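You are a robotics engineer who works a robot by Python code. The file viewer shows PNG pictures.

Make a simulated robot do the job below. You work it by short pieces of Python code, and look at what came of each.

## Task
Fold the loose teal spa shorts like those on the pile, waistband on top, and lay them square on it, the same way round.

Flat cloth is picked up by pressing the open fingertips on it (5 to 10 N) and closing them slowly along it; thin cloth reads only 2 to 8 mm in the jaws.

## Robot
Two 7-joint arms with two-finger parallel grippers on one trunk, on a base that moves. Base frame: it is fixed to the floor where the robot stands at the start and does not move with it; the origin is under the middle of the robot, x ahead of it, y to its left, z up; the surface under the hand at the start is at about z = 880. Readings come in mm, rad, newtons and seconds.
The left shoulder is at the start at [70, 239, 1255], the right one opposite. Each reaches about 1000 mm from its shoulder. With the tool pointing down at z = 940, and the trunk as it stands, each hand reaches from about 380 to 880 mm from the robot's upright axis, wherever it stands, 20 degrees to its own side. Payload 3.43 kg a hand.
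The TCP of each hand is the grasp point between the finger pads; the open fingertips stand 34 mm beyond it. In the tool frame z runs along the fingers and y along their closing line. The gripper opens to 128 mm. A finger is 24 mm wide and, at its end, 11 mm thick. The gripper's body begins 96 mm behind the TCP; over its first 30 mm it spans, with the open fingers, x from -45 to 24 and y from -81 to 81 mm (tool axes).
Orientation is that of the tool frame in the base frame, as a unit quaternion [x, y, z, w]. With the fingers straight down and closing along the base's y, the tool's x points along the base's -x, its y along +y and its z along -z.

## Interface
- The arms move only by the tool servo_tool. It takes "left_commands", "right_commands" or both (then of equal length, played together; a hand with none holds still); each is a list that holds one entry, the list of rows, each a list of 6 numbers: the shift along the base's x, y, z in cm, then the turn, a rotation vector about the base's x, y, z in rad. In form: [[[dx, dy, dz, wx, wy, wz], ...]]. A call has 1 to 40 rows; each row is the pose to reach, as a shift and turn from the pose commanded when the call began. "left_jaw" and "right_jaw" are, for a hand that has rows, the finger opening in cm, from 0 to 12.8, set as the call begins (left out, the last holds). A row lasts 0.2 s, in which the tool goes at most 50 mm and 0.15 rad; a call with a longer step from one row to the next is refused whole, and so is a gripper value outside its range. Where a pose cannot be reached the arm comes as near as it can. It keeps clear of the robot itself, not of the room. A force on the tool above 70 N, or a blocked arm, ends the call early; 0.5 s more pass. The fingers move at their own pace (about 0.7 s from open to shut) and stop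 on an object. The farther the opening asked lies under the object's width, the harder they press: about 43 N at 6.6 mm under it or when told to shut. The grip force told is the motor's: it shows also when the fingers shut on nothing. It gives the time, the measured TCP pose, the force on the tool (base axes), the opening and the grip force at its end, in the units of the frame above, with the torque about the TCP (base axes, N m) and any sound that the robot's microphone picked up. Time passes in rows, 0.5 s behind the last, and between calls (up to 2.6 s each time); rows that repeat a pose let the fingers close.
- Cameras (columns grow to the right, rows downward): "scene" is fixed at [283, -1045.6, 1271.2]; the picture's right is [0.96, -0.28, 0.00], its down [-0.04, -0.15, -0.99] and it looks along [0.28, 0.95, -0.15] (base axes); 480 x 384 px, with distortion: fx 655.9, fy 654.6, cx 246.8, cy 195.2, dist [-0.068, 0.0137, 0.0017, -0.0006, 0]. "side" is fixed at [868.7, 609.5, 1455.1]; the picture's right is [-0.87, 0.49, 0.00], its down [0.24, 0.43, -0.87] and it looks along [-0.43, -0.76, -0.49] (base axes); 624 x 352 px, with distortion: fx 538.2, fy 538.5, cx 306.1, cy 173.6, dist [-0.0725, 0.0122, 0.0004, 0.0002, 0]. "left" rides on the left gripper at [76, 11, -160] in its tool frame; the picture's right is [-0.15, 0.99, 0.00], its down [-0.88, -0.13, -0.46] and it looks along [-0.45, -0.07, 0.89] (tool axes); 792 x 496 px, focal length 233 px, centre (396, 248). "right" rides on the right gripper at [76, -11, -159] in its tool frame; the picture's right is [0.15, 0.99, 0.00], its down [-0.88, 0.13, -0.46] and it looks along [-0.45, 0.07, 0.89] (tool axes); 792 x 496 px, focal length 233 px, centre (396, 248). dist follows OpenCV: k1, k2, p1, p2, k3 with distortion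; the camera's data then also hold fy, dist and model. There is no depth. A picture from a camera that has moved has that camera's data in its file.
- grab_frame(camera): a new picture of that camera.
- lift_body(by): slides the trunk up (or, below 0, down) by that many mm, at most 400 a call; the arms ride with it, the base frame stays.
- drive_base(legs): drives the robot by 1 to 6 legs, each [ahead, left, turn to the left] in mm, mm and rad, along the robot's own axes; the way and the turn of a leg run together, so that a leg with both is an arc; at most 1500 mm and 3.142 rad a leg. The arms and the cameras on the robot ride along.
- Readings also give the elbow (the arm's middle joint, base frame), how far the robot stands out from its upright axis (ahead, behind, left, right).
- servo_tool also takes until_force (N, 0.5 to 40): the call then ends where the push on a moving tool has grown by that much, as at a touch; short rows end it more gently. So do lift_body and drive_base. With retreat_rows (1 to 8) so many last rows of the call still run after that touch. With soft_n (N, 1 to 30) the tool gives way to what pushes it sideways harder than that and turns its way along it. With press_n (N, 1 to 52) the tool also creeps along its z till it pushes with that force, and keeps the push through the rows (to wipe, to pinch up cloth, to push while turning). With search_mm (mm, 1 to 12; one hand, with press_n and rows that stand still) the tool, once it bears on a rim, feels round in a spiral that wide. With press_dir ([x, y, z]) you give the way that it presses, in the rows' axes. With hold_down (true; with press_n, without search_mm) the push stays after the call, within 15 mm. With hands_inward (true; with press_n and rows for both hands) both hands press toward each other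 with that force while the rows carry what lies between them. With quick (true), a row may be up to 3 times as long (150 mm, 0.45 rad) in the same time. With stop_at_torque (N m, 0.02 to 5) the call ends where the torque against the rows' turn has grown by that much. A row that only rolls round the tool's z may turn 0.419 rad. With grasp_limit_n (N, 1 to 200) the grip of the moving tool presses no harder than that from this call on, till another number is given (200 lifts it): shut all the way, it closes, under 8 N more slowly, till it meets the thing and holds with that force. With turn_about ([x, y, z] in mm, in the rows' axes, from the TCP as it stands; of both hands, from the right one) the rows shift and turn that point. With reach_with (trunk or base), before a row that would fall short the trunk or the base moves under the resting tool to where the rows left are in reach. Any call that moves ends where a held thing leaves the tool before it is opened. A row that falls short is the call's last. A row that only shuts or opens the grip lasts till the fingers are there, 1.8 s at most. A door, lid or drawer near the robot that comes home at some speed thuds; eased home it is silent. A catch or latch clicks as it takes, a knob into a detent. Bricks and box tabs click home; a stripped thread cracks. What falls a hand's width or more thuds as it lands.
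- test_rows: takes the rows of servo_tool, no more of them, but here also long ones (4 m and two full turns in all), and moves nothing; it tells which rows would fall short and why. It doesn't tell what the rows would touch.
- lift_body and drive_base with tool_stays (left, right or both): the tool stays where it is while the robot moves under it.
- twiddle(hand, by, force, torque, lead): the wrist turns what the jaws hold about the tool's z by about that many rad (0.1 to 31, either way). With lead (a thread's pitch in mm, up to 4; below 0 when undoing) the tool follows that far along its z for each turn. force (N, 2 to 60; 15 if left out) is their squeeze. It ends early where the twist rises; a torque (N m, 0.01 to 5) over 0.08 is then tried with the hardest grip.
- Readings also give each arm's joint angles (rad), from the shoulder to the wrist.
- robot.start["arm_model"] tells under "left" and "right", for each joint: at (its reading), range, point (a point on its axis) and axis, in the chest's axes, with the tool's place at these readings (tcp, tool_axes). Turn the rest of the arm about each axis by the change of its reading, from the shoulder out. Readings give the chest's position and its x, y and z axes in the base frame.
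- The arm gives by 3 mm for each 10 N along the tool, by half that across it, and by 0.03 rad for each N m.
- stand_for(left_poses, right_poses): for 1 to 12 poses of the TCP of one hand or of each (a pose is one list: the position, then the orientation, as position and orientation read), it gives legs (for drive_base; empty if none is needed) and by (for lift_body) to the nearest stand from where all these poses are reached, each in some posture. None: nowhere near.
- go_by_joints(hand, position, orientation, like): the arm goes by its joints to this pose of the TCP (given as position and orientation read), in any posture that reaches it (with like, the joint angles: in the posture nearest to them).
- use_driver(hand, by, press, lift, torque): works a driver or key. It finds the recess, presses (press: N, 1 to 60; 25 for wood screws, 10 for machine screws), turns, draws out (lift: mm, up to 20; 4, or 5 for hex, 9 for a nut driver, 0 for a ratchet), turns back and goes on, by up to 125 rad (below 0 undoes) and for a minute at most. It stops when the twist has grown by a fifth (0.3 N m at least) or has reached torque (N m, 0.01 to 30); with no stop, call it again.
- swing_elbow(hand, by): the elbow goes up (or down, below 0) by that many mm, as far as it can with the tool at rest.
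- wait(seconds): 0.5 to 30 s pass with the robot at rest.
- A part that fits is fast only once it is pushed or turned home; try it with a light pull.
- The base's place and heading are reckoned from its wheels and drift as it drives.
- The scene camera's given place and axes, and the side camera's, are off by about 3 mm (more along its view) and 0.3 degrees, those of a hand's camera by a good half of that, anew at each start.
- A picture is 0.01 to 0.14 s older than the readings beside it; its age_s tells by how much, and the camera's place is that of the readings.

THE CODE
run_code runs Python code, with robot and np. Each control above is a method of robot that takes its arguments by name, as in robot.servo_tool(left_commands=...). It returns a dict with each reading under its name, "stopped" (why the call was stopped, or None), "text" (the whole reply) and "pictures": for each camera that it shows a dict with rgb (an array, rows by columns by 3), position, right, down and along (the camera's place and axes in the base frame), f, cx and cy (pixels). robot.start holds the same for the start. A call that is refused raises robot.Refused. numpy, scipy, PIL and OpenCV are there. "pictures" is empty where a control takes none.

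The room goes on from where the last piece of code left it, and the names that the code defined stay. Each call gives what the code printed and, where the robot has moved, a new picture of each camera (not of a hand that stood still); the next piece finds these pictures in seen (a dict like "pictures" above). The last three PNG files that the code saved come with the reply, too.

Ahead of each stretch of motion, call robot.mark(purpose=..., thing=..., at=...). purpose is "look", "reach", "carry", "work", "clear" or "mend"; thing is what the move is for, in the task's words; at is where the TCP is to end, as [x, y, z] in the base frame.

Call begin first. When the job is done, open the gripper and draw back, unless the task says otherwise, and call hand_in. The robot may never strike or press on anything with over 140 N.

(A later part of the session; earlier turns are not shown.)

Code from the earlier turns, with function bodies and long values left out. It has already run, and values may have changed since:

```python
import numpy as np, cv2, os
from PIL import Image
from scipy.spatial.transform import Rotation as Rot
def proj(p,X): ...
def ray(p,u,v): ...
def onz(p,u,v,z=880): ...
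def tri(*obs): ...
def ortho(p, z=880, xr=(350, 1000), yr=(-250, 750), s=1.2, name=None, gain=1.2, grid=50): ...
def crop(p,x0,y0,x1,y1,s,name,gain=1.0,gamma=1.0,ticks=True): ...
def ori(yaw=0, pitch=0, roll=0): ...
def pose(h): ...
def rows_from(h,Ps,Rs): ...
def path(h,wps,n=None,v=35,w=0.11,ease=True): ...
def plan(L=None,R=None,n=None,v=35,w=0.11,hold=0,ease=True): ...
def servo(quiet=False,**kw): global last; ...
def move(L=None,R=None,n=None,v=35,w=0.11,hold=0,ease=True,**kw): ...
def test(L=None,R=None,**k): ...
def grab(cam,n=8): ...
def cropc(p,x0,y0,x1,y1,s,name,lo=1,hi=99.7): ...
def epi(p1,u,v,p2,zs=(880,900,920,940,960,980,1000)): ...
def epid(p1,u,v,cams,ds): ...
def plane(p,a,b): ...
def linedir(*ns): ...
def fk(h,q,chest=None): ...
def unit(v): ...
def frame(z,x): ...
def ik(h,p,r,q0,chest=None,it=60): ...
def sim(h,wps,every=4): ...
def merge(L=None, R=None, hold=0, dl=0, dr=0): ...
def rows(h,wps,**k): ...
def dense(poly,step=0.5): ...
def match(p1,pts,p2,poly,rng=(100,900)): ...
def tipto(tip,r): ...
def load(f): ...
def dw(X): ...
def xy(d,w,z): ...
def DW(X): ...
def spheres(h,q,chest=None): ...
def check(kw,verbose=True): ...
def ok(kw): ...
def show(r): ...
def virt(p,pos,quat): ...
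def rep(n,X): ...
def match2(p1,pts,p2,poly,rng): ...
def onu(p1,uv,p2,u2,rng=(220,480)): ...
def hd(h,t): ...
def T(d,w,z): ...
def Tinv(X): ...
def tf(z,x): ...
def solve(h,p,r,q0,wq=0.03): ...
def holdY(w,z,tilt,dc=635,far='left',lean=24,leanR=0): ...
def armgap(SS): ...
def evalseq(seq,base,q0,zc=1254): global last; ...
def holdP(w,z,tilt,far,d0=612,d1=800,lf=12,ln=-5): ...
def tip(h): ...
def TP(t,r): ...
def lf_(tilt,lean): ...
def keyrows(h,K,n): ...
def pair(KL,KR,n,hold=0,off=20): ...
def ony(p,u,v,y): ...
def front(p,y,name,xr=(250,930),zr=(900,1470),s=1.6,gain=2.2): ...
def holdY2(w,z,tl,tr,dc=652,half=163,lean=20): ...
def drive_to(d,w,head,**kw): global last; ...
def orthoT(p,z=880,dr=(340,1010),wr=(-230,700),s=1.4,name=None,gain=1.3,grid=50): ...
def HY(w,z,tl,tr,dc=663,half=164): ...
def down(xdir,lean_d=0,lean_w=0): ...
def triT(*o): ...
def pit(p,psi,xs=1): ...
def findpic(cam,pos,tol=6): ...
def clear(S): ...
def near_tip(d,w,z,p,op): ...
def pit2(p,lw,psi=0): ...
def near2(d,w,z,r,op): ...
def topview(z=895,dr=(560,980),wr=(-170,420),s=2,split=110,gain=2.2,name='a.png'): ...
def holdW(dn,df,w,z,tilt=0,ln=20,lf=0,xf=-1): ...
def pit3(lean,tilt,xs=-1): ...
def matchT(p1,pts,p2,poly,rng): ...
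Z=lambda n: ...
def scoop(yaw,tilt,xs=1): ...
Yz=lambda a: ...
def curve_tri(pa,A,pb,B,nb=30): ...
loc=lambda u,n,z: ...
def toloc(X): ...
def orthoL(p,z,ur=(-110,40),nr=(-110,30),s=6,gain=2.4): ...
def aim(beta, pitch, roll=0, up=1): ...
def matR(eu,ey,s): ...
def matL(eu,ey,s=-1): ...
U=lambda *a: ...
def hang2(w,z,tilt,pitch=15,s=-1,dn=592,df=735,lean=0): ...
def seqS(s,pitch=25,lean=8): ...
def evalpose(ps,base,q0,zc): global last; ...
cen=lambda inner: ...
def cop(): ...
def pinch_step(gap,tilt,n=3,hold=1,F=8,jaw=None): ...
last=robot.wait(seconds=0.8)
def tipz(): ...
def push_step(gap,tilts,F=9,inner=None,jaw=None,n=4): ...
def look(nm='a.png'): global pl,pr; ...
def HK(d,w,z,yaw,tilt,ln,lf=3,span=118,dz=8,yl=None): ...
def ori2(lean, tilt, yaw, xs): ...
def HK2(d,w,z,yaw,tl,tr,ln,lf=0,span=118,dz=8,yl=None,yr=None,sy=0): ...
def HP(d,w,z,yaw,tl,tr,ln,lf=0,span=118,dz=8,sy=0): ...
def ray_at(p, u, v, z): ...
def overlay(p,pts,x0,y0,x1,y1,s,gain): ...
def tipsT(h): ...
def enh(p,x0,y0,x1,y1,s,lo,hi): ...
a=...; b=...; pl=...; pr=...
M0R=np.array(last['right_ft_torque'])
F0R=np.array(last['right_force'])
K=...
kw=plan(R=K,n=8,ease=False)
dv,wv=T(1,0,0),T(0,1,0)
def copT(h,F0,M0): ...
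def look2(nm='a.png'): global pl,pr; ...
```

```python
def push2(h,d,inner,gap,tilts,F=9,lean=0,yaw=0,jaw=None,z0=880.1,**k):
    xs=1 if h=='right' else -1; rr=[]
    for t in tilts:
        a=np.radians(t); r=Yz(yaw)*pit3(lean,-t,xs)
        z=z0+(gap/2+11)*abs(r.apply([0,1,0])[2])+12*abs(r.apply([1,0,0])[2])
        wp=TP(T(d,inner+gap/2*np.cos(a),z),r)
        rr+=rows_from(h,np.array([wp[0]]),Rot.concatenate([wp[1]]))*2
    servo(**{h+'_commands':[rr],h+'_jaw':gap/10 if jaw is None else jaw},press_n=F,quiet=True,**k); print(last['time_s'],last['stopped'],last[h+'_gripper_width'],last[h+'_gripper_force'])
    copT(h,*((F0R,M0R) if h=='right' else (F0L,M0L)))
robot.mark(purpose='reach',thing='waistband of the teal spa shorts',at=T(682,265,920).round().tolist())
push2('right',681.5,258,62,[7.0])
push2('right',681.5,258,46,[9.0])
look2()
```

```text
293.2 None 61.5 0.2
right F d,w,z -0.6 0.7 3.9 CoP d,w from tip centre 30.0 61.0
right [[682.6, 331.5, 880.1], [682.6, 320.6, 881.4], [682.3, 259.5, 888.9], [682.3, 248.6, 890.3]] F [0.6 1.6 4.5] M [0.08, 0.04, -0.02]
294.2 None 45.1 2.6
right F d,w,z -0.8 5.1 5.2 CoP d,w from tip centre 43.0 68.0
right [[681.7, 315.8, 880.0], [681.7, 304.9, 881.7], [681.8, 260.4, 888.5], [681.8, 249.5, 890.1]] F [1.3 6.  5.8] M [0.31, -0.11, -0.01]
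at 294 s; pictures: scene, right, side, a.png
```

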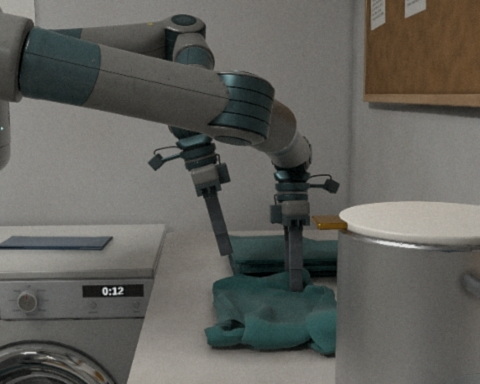

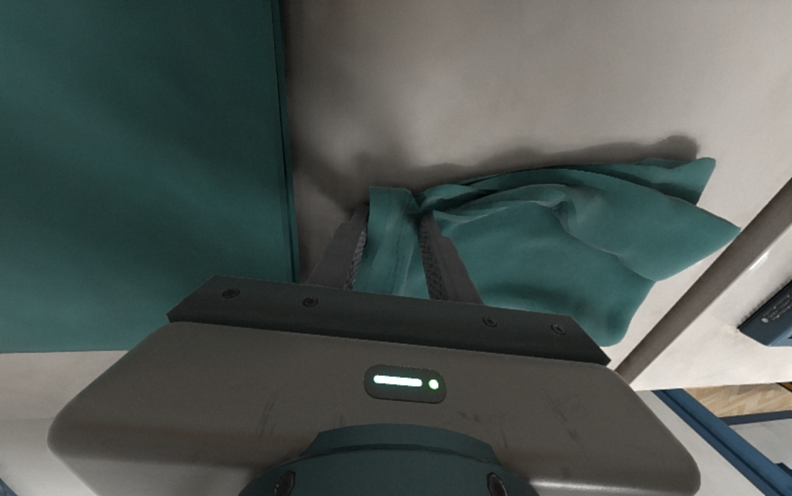

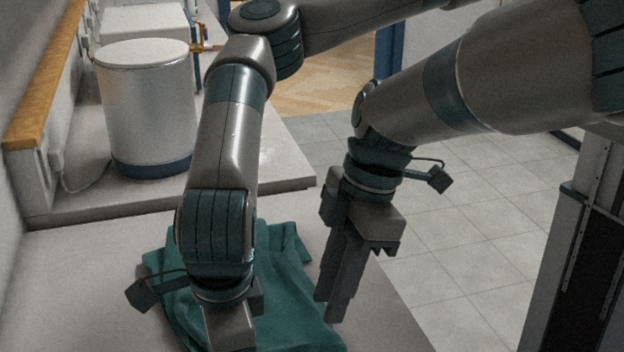

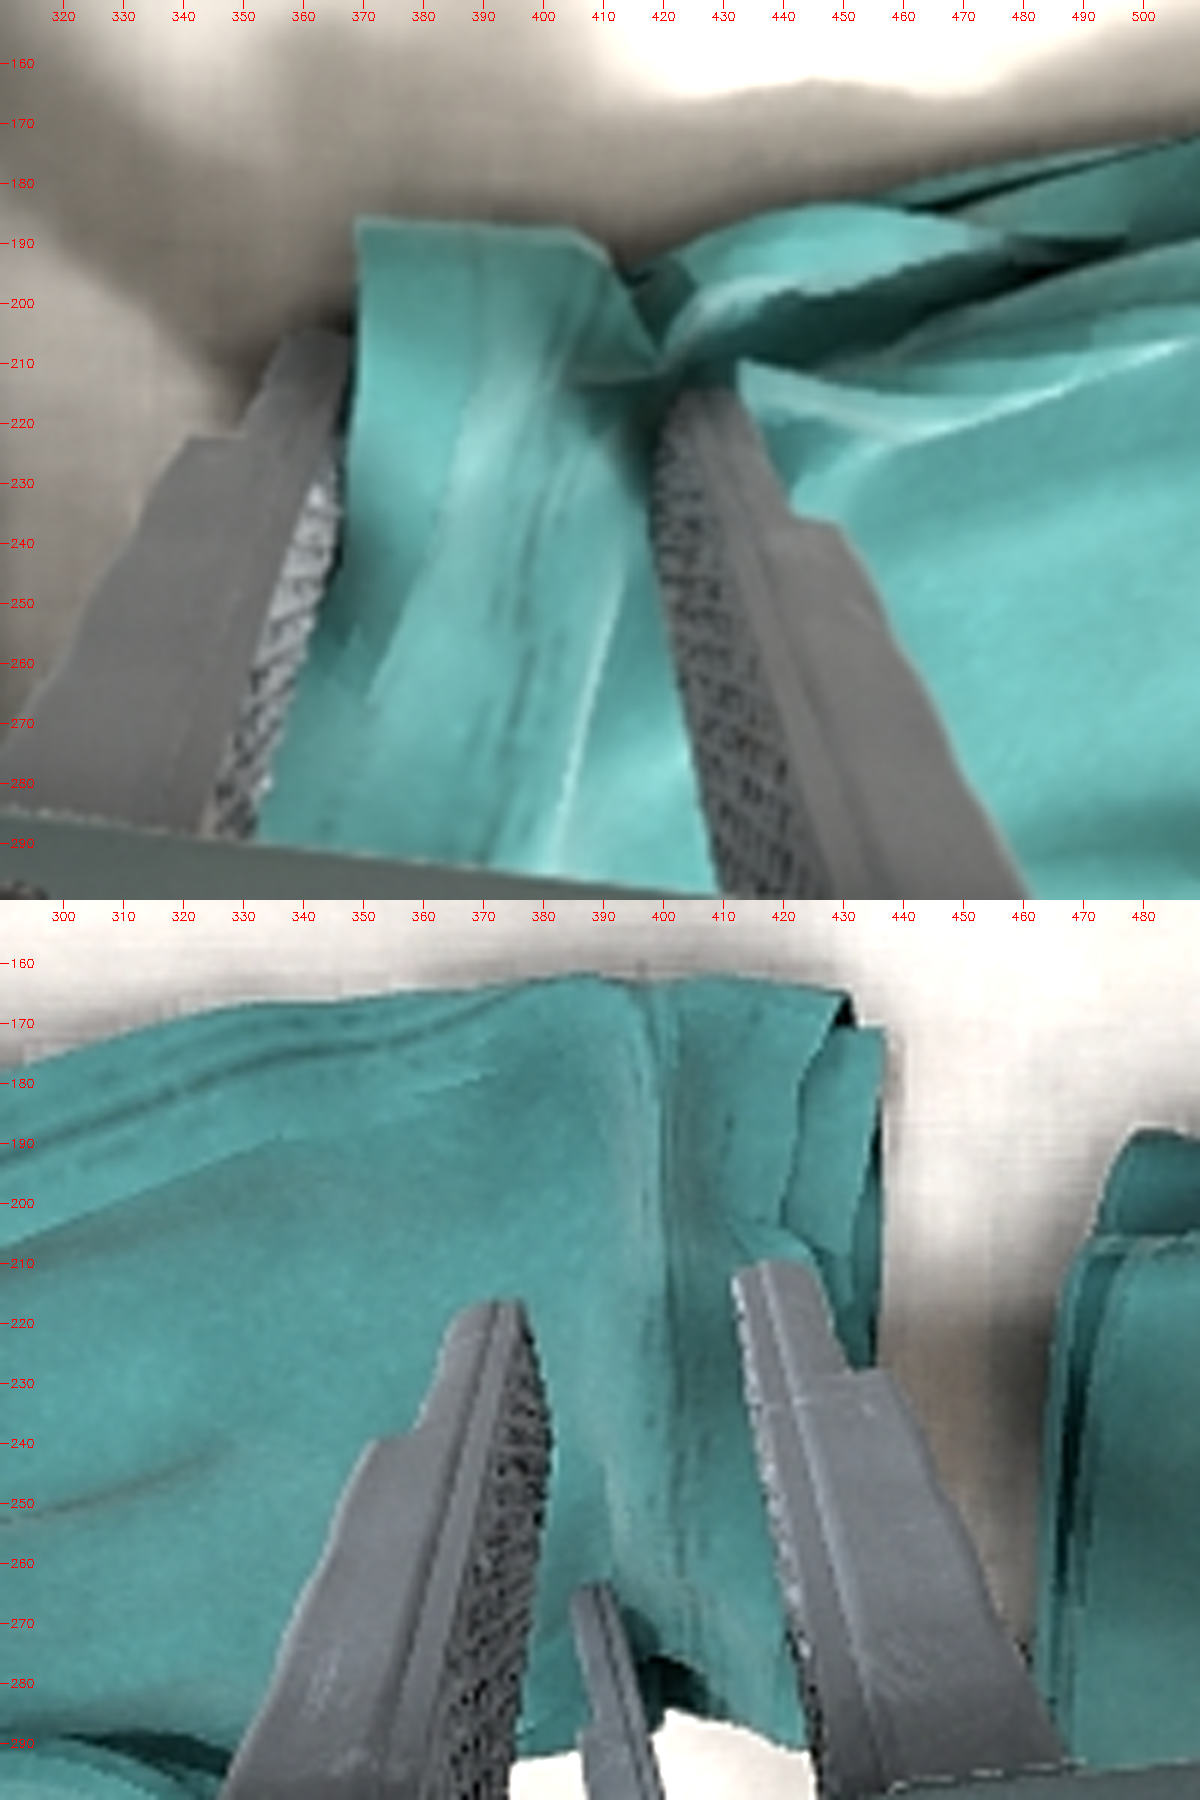

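```python
push2('right',681.5,258.5,32,[12.0])
pr=grab('right',10); a=crop(pr,330,160,480,290,6,None,gain=2.4)
push2('right',681.5,258.5,20,[14.0])
pr=grab('right',10); b=crop(pr,330,160,480,290,6,None,gain=2.4)
Image.fromarray(np.vstack([a,b])).save('b.png')
push2('right',681.5,259,10,[14.0,14.0],F=8,jaw=0)
look2()
```

```text
295.0 None 29.6 1.9
right F d,w,z 0.4 5.3 6.3 CoP d,w from tip centre 10.0 35.0
right [[680.9, 299.6, 880.1], [680.9, 288.9, 882.4], [681.0, 259.9, 888.5], [681.1, 249.1, 890.7]] F [2.5 5.9 6.9] M [0.19, 0.04, -0.07]
296.1 None 20.4 2.7
right F d,w,z -1.5 6.3 6.5 CoP d,w from tip centre 5.0 26.0
right [[680.9, 288.6, 880.2], [680.9, 277.9, 882.8], [680.8, 258.1, 887.8], [680.8, 247.4, 890.5]] F [0.9 7.3 7.1] M [0.18, 0.13, -0.07]
297.1 None 9.2 42.9
right F d,w,z -1.8 1.1 7.0 CoP d,w from tip centre 44.0 -4.0
right [[682.9, 276.5, 882.7], [682.9, 265.8, 885.6], [682.9, 256.9, 887.9], [682.8, 246.3, 890.7]] F [-0.5  2.2  7.6] M [-0.24, -0.05, -0.03]
at 297 s; pictures: scene, right, side, b.png, a.png
```

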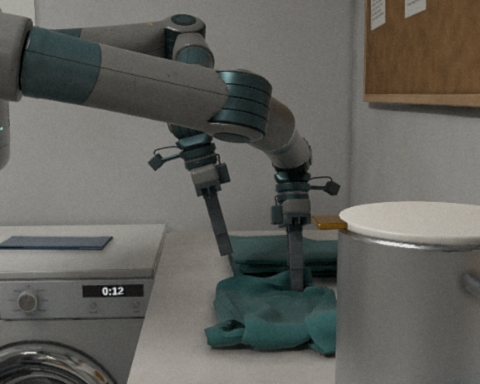

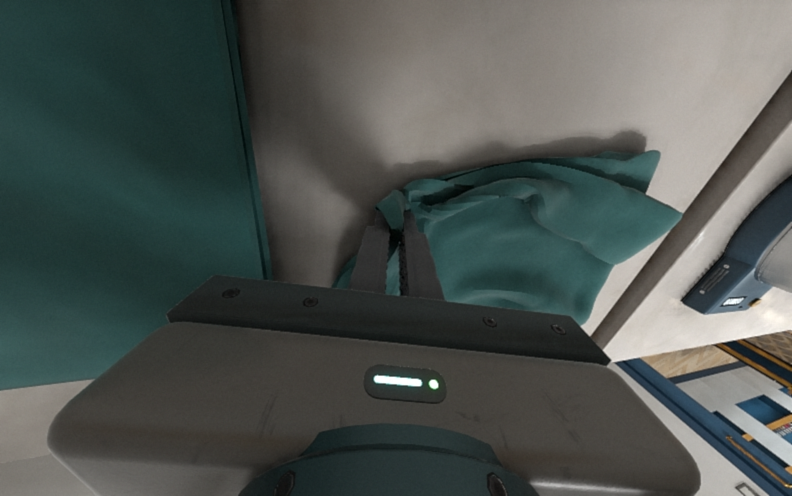

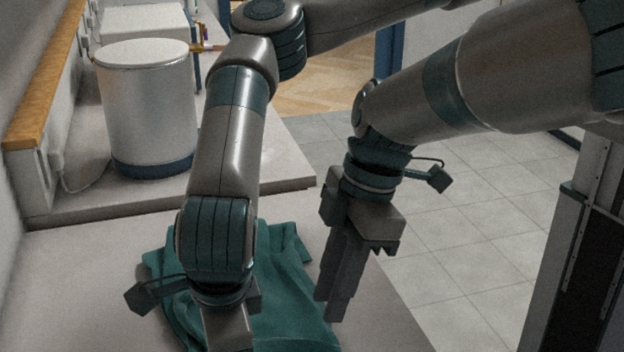

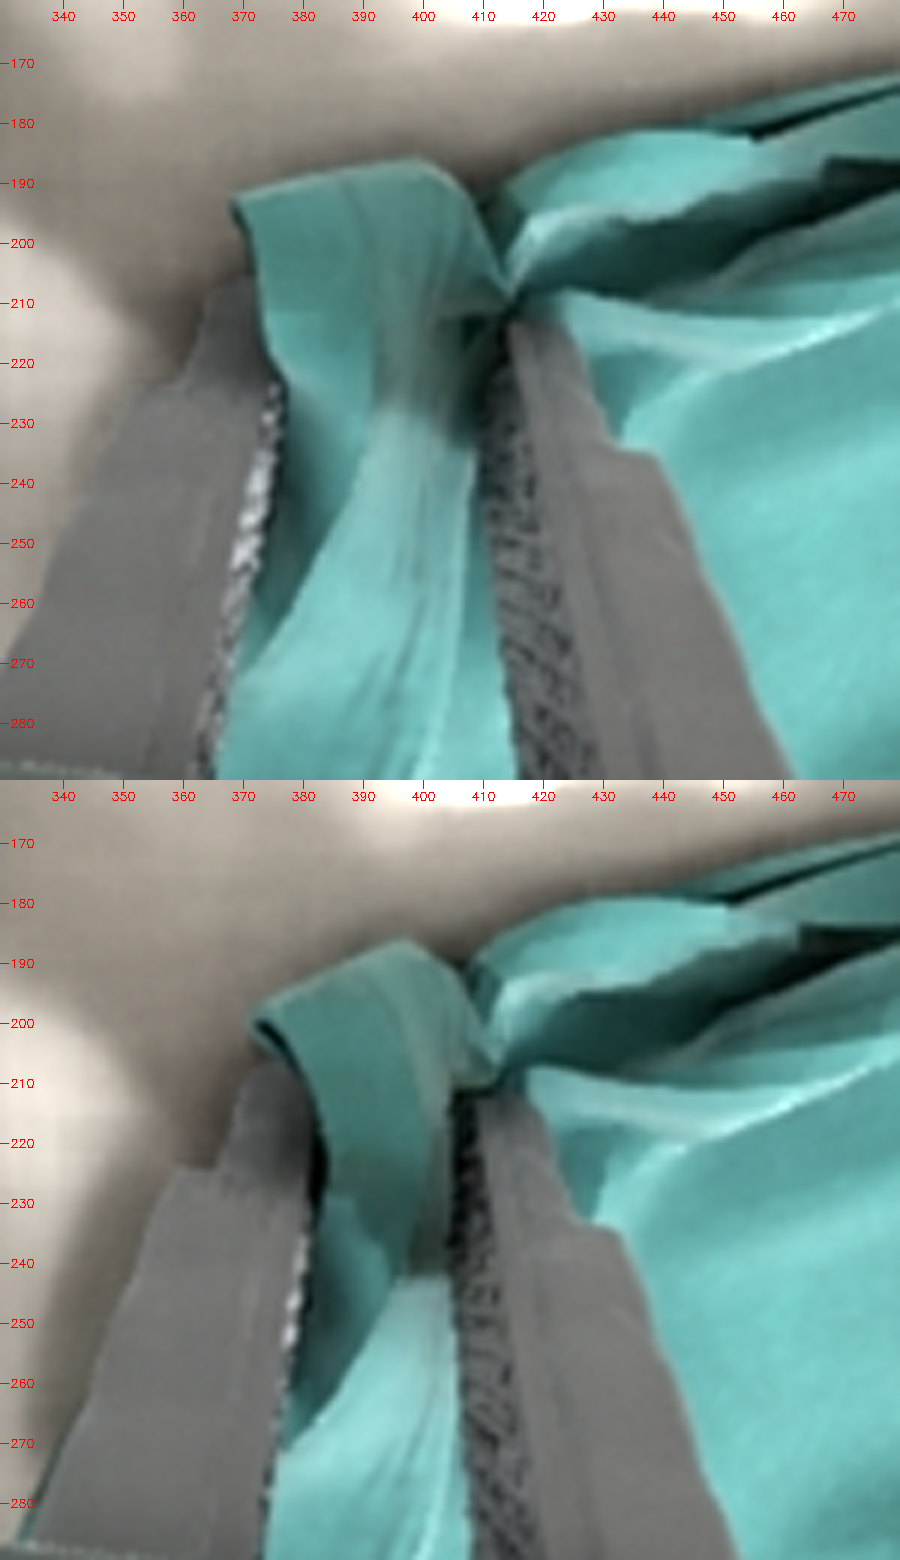

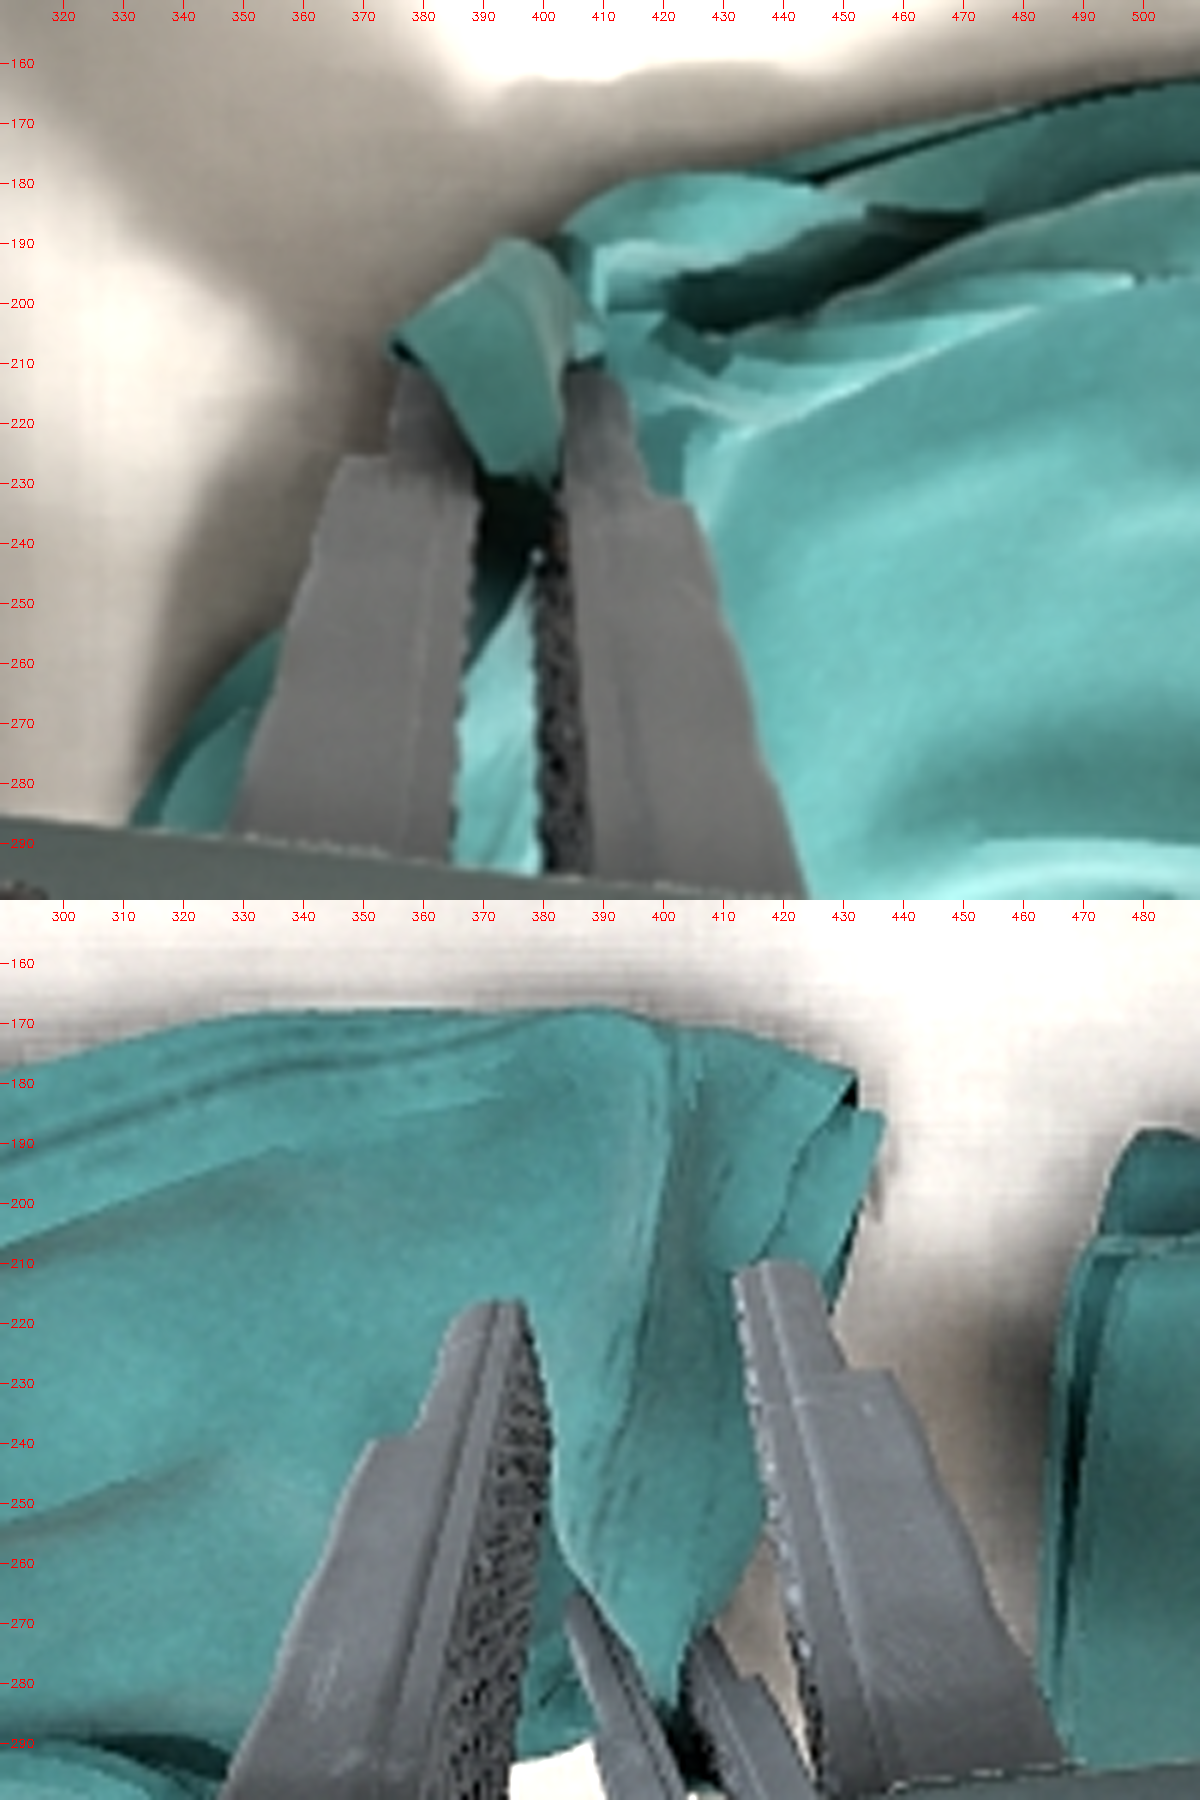

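```python
pl=grab('left',24); ps=grab('side',16); pc=grab('scene',16)
a=orthoT(pl,z=886,dr=(500,740),wr=(200,370),s=4,gain=2.1,grid=10); b=orthoT(pl,z=900,dr=(500,740),wr=(200,370),s=4,gain=2.1,grid=10)
Image.fromarray(np.hstack([a,b])).save('a.png')
crop(pc,195,245,345,360,8,'b.png',gain=2.0)
print(pl['position'],Tinv(pl['position']))
# clearance of the two hands for candidate poses
q0={h:last[h+'_joint angles'] for h in('left','right')}
bx=(*Tinv([*last['robot x, y, heading'][:2],0])[:2],np.degrees(last['robot x, y, heading'][2])); zc=last['chest position'][2]; print(bx,zc)
for lr,tr in((0,-10),(-8,-5),(-12,0),(-14,5)):
  for ln in(0,5,8):
    e=evalpose({'left':(T(560,295,885),Yz(-12)*pit3(ln,-6,-1)),'right':(T(682,262,896),pit3(lr,tr,1))},bx,q0,zc)
    print(lr,tr,ln,np.round(e[:4]),e[4]['right'].round(2),e[4]['left'].round(2))
```

```text
[ 474.3  204.3 1133.9] [ 425.07373528  293.27683096 1133.9       ]
(np.float64(24.352391181981922), np.float64(196.07269326379878), np.float64(-2.3491269600363753)) 1343.0
0 -10 0 [  0.  65.  -6. -19.] [ 1.38  0.13 -1.78  1.19 -1.71  1.46  1.26] [ 1.53  0.28 -2.05  1.7  -1.62  1.   -2.08]
0 -10 5 [ 0. 65. 18.  5.] [ 1.38  0.13 -1.78  1.19 -1.71  1.46  1.26] [ 1.57  0.29 -2.12  1.79 -1.75  0.9  -1.94]
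0 -10 8 [ 0. 65. 32. 19.] [ 1.38  0.13 -1.78  1.19 -1.71  1.46  1.26] [ 1.59  0.29 -2.16  1.83 -1.84  0.86 -1.85]
-8 -5 0 [ 0. 65. 33. 22.] [ 1.35  0.14 -1.7   1.08 -1.6   1.47  1.11] [ 1.53  0.28 -2.05  1.7  -1.62  1.   -2.08]
-8 -5 5 [ 0. 65. 56. 46.] [ 1.35  0.14 -1.7   1.08 -1.6   1.47  1.11] [ 1.57  0.29 -2.12  1.79 -1.75  0.9  -1.94]
-8 -5 8 [ 0. 65. 69. 59.] [ 1.35  0.14 -1.7   1.08 -1.6   1.47  1.11] [ 1.59  0.29 -2.16  1.83 -1.84  0.86 -1.85]
-12 0 0 [ 0. 65. 58. 47.] [ 1.33  0.17 -1.65  1.04 -1.54  1.46  1.02] [ 1.53  0.28 -2.05  1.7  -1.62  1.   -2.08]
-12 0 5 [ 0. 65. 80. 66.] [ 1.33  0.17 -1.65  1.04 -1.54  1.46  1.02] [ 1.57  0.29 -2.12  1.79 -1.75  0.9  -1.94]
-12 0 8 [ 0. 65. 93. 73.] [ 1.33  0.17 -1.65  1.04 -1.54  1.46  1.02] [ 1.59  0.29 -2.16  1.83 -1.84  0.86 -1.85]
-14 5 0 [ 0. 65. 76. 60.] [ 1.3   0.21 -1.6   1.04 -1.5   1.43  0.95] [ 1.53  0.28 -2.05  1.7  -1.62  1.   -2.08]
-14 5 5 [ 0. 65. 98. 73.] [ 1.3   0.21 -1.6   1.04 -1.5   1.43  0.95] [ 1.57  0.29 -2.12  1.79 -1.75  0.9  -1.94]
-14 5 8 [  0.  65. 111.  81.] [ 1.3   0.21 -1.6   1.04 -1.5   1.43  0.95] [ 1.59  0.29 -2.16  1.83 -1.84  0.86 -1.85]
at 297 s; pictures: a.png, b.png
```

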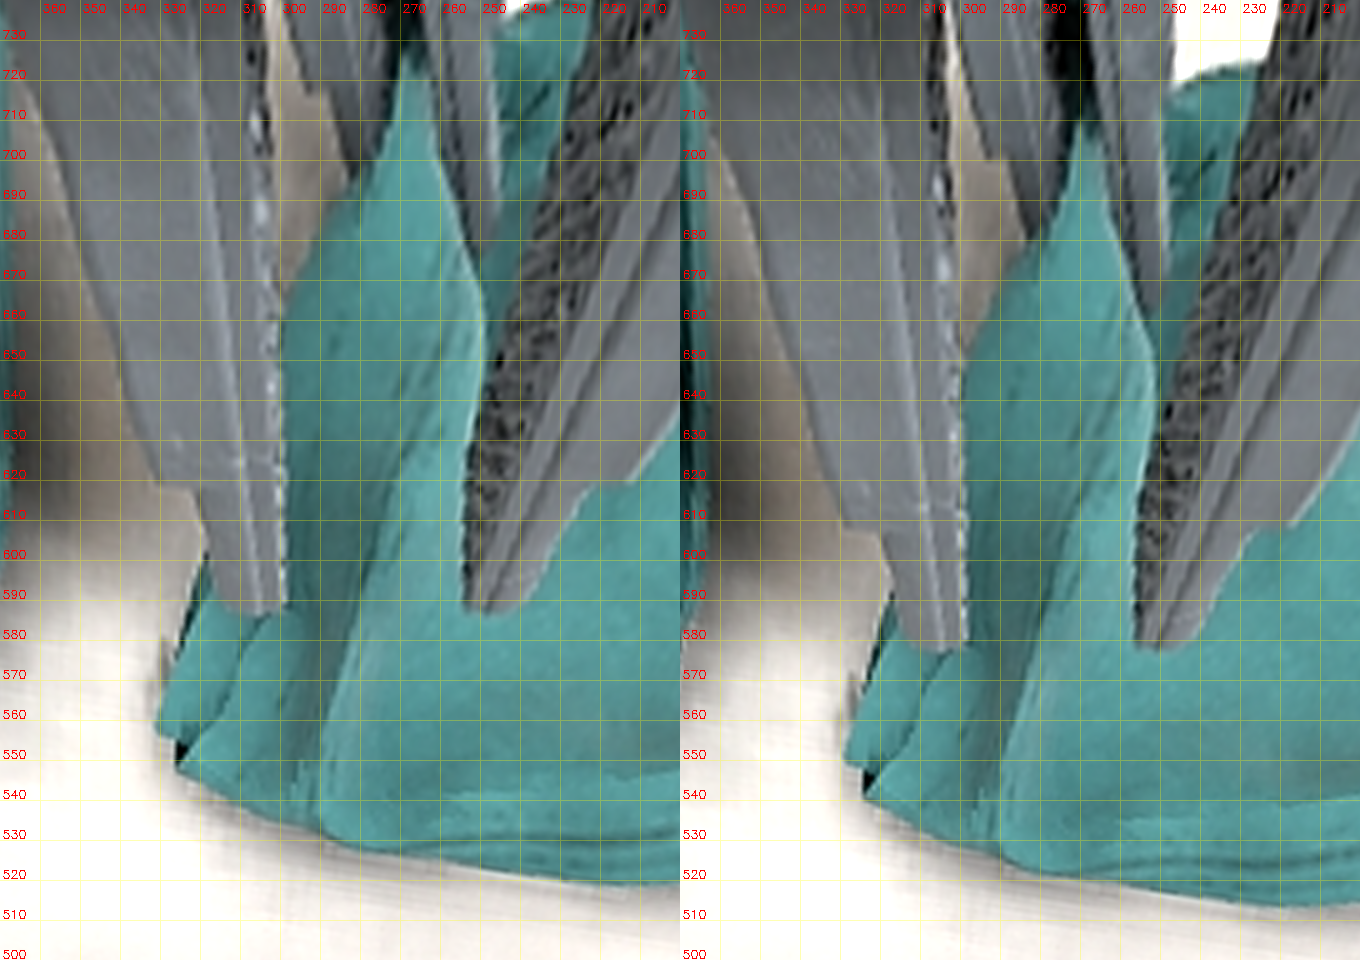

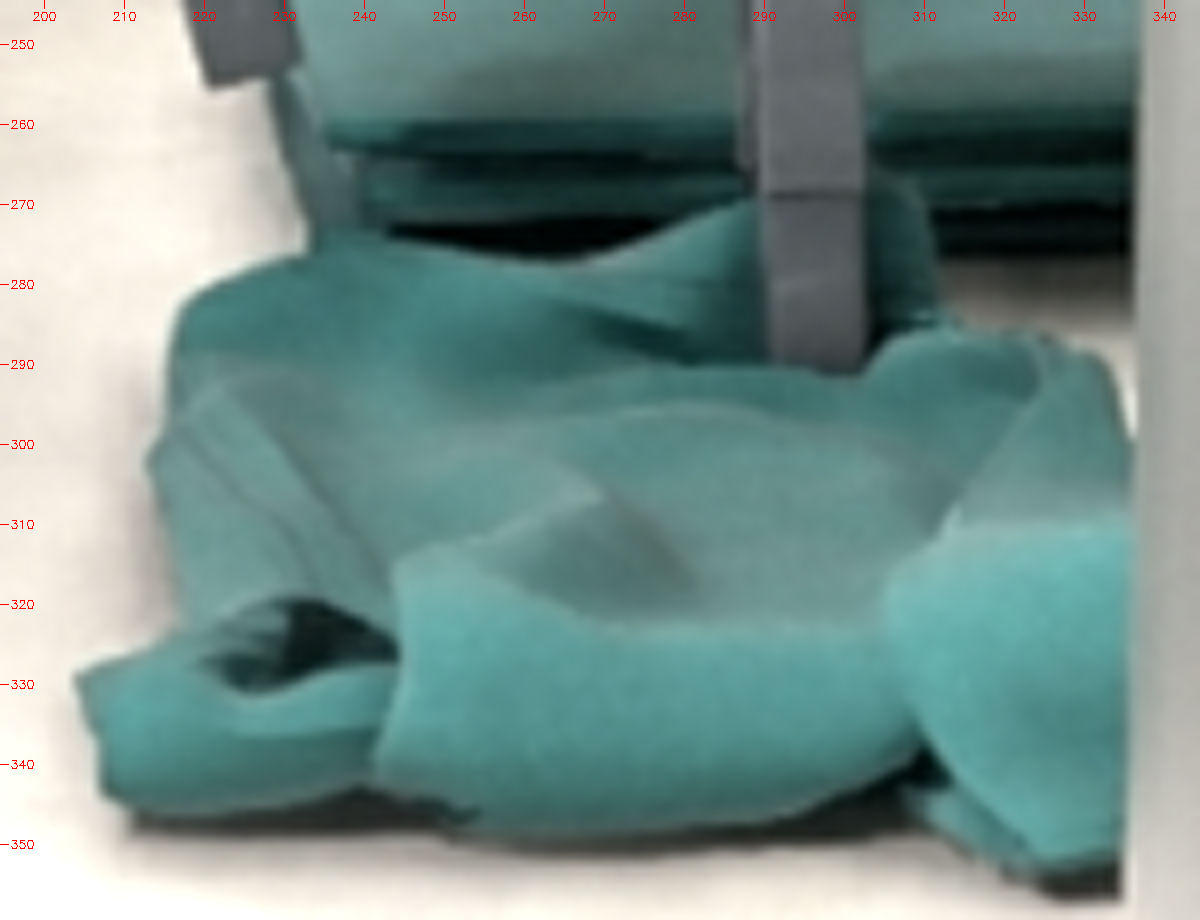

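```python
YL=-13; ey=np.array([np.sin(np.radians(-YL)),np.cos(np.radians(-YL))])   # closing line in (d,w)
outer=np.array([569.,333.]); c=outer-ey*37.3
KR=[TP(T(682,262,897),pit3(-12,0,1))]
KL=[TP(T(c[0],c[1],920),Yz(YL)*pit3(0,-4,-1))]
a,_,_=keyrows('left',KL,8); b,_,_=keyrows('right',KR,5)
kw=merge(a,b,dl=1)
if ok(kw):
    robot.mark(purpose='reach',thing='waistband of the teal spa shorts',at=KL[-1][0].round().tolist())
    servo(**kw,left_jaw=7.5)
    tipsT('left'); tipsT('right')
    M0L=np.array(last['left_ft_torque']); F0L=np.array(last['left_force'])
    look2()
    a=orthoT(pl,z=884,dr=(500,660),wr=(220,380),s=4,gain=2.1,grid=10); b=orthoT(pl,z=917,dr=(480,640),wr=(220,380),s=4,gain=2.1,grid=10)
    Image.fromarray(np.hstack([a,b])).save('b.png')
```

```text
('right', 'pile') min 61 at row 0 end 90
rows 9 arm-arm 47 at 8 ik err {'left': np.float64(0.0), 'right': np.float64(0.0)} {'left': [1.65, 0.26, -2.11, 1.75, -1.55, 0.98, -2.07], 'right': [1.33, 0.17, -1.66, 1.04, -1.53, 1.45, 1.02]}
every row is in reach
t 300.1 stopped None
left [608.2, 182.4, 953.9] [0.209, 0.977, -0.033, -0.007] F [-0.1, 0.3, -0.1] w 75.5 0.2 elbow [566.0, 488.0, 1360.0] q [1.649, 0.26, -2.105, 1.768, -1.567, 0.99, -2.044]
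right [726.1, 121.2, 927.9] [0.99, -0.097, -0.101, -0.011] F [0.0, -0.2, 2.3] w 9.0 42.6 elbow [534.0, -120.0, 1241.0] q [1.335, 0.185, -1.658, 1.08, -1.539, 1.445, 1.044]
left [[549.3, 248.4, 923.3], [551.8, 259.1, 922.5], [568.5, 332.5, 917.4], [571.0, 343.2, 916.7]] F [-0.1  0.3 -0.1] M [-0.04, -0.03, -0.01]
right [[681.4, 276.7, 894.6], [681.4, 265.7, 894.6], [681.4, 256.7, 894.6], [681.4, 245.7, 894.6]] F [ 0.  -0.2  2.3] M [-0.22, -0.01, 0.0]
at 300 s; pictures: scene, right, left, side, a.png, b.png
```

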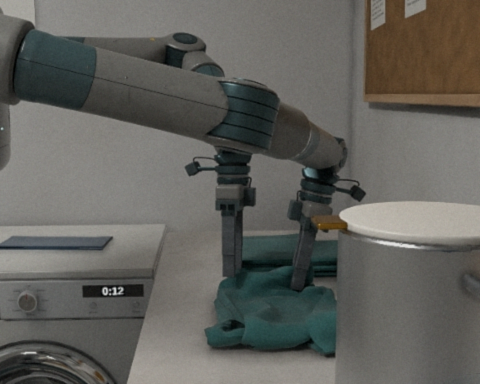

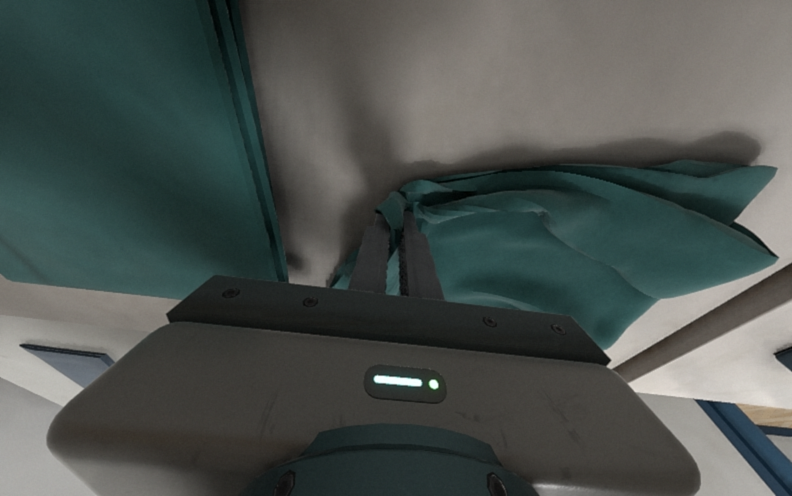

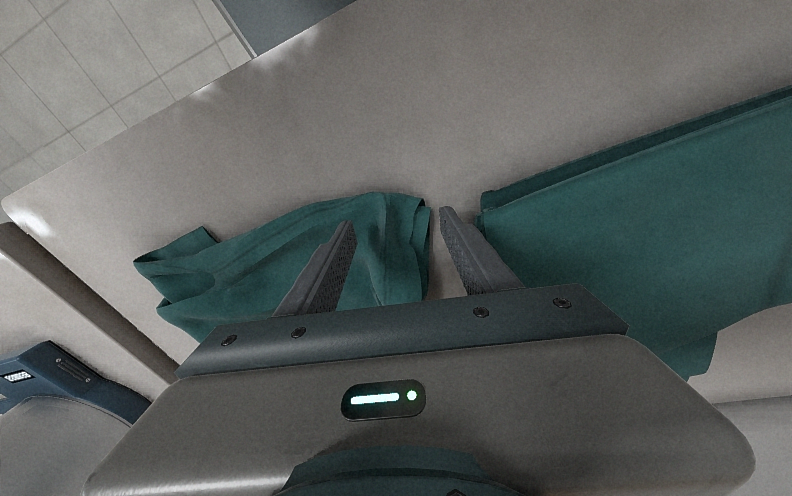

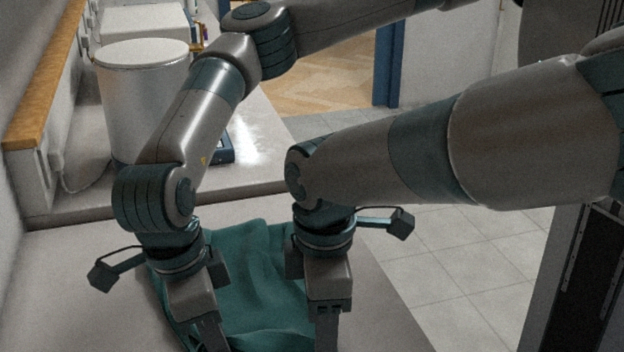

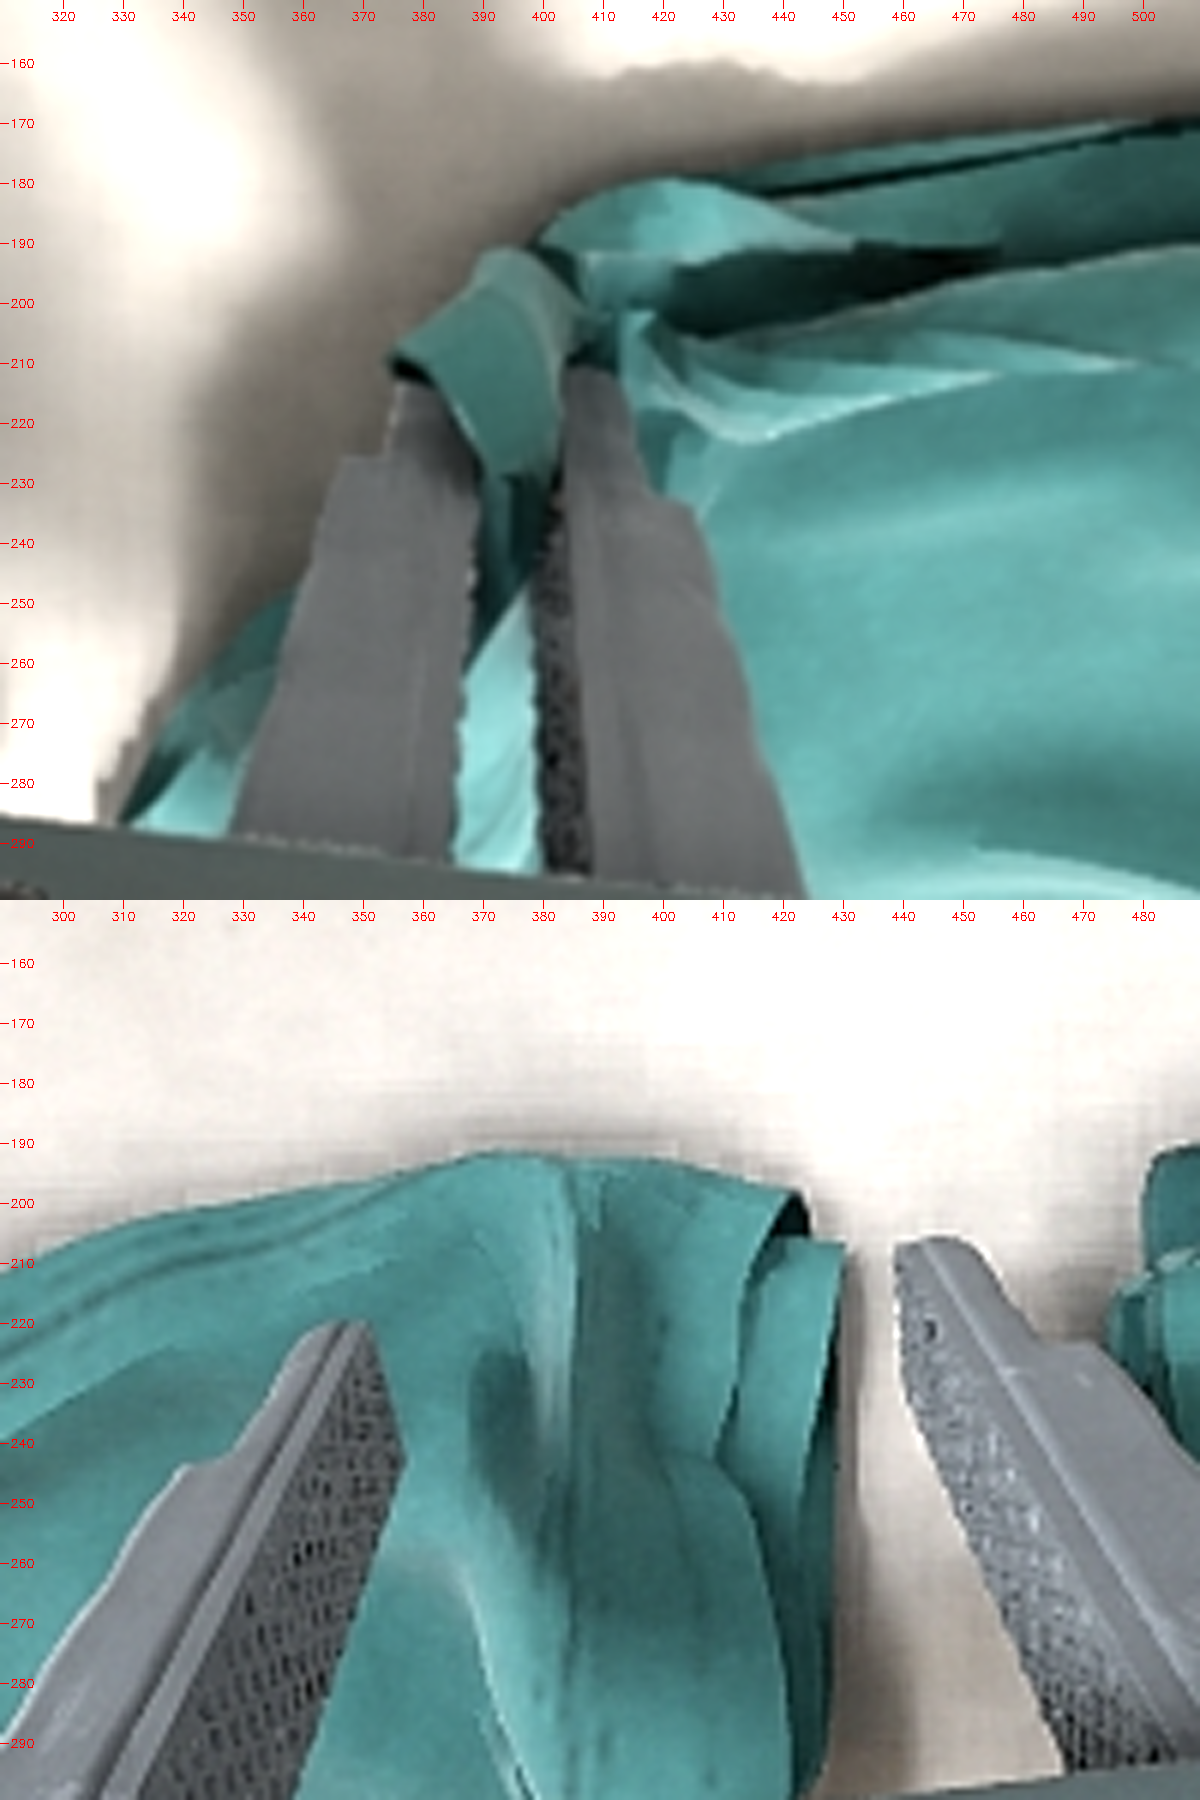

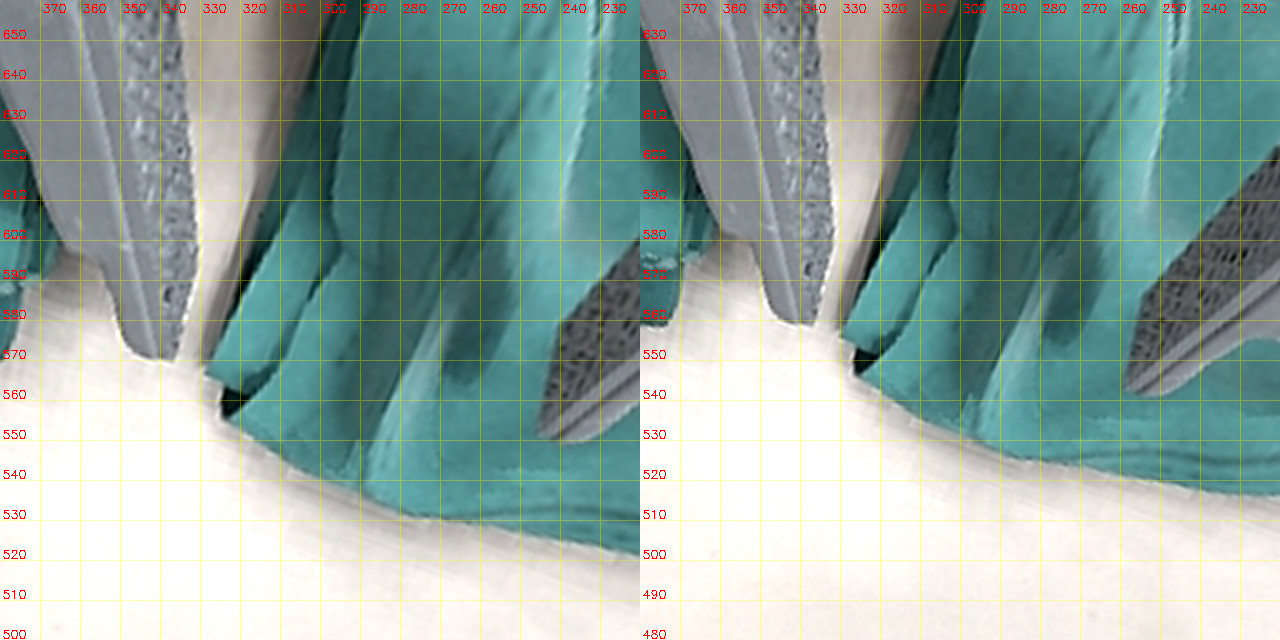

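```python
YL=-17; ey=np.array([np.sin(np.radians(-YL)),np.cos(np.radians(-YL))])
outer=np.array([575.5,329.]); c=outer-ey*37.5
rl=Yz(YL)*pit3(0,-6.1,-1)
K=[TP(T(c[0],c[1],897),rl),TP(T(c[0],c[1],881),rl)]
kw=plan(L=K,n=8,ease=False)
if ok(kw):
    robot.mark(purpose='reach',thing='waistband of the teal spa shorts',at=K[-1][0].round().tolist())
    servo(**kw,until_force=7)
    copT('left',F0L,M0L)
    p,r=pose('left'); print([Tinv(p+r.apply([x,last['left_gripper_width']/2+11,34])).round(1) for x in(-12,12)])
    pl=grab('left',16); crop(pl,300,160,490,300,6.5,'a.png',gain=2.2)
```

```text
('left', 'pile') min 61 at row 7 end 61
rows 8 arm-arm 34 at 5 ik err {'left': np.float64(0.0), 'right': 0} {'left': [1.57, 0.25, -2.11, 1.68, -1.57, 0.94, -2.19], 'right': [1.34, 0.18, -1.66, 1.08, -1.54, 1.44, 1.04]}
every row is in reach
t 302.5 stopped stopped in row 8 (left hand): the force on the tool changed by as much as was asked; the commanded pose now lies on the row's line, as far along as the tool got
left [613.5, 180.8, 918.8] [0.244, 0.968, -0.05, -0.013] F [0.6, 0.8, 0.1] w 75.5 0.5 elbow [567.0, 486.0, 1332.0] q [1.587, 0.255, -2.122, 1.7, -1.571, 0.939, -2.169]
right [726.4, 121.7, 928.4] [0.99, -0.097, -0.102, -0.008] F [-0.7, -1.3, 2.0] w 9.0 43.3 elbow [535.0, -119.0, 1242.0] q [1.337, 0.183, -1.658, 1.079, -1.538, 1.449, 1.045]
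  ! stopped in row 8 (left hand): the force on the tool changed by as much as was asked; the commanded pose now lies on the row's line, as far along as the tool got
left F d,w,z 0.6 0.6 0.2 CoP d,w from tip centre -491.0 -946.0
left [[551.0, 247.8, 890.0], [554.2, 258.3, 888.9], [576.1, 330.1, 881.1], [579.3, 340.5, 879.9]] F [0.6 0.8 0.1] M [-0.19, 0.08, -0.01]
[array([590.8, 337. , 879.9]), array([567.8, 344. , 880. ])]
at 302 s; pictures: scene, left, side, a.png
```

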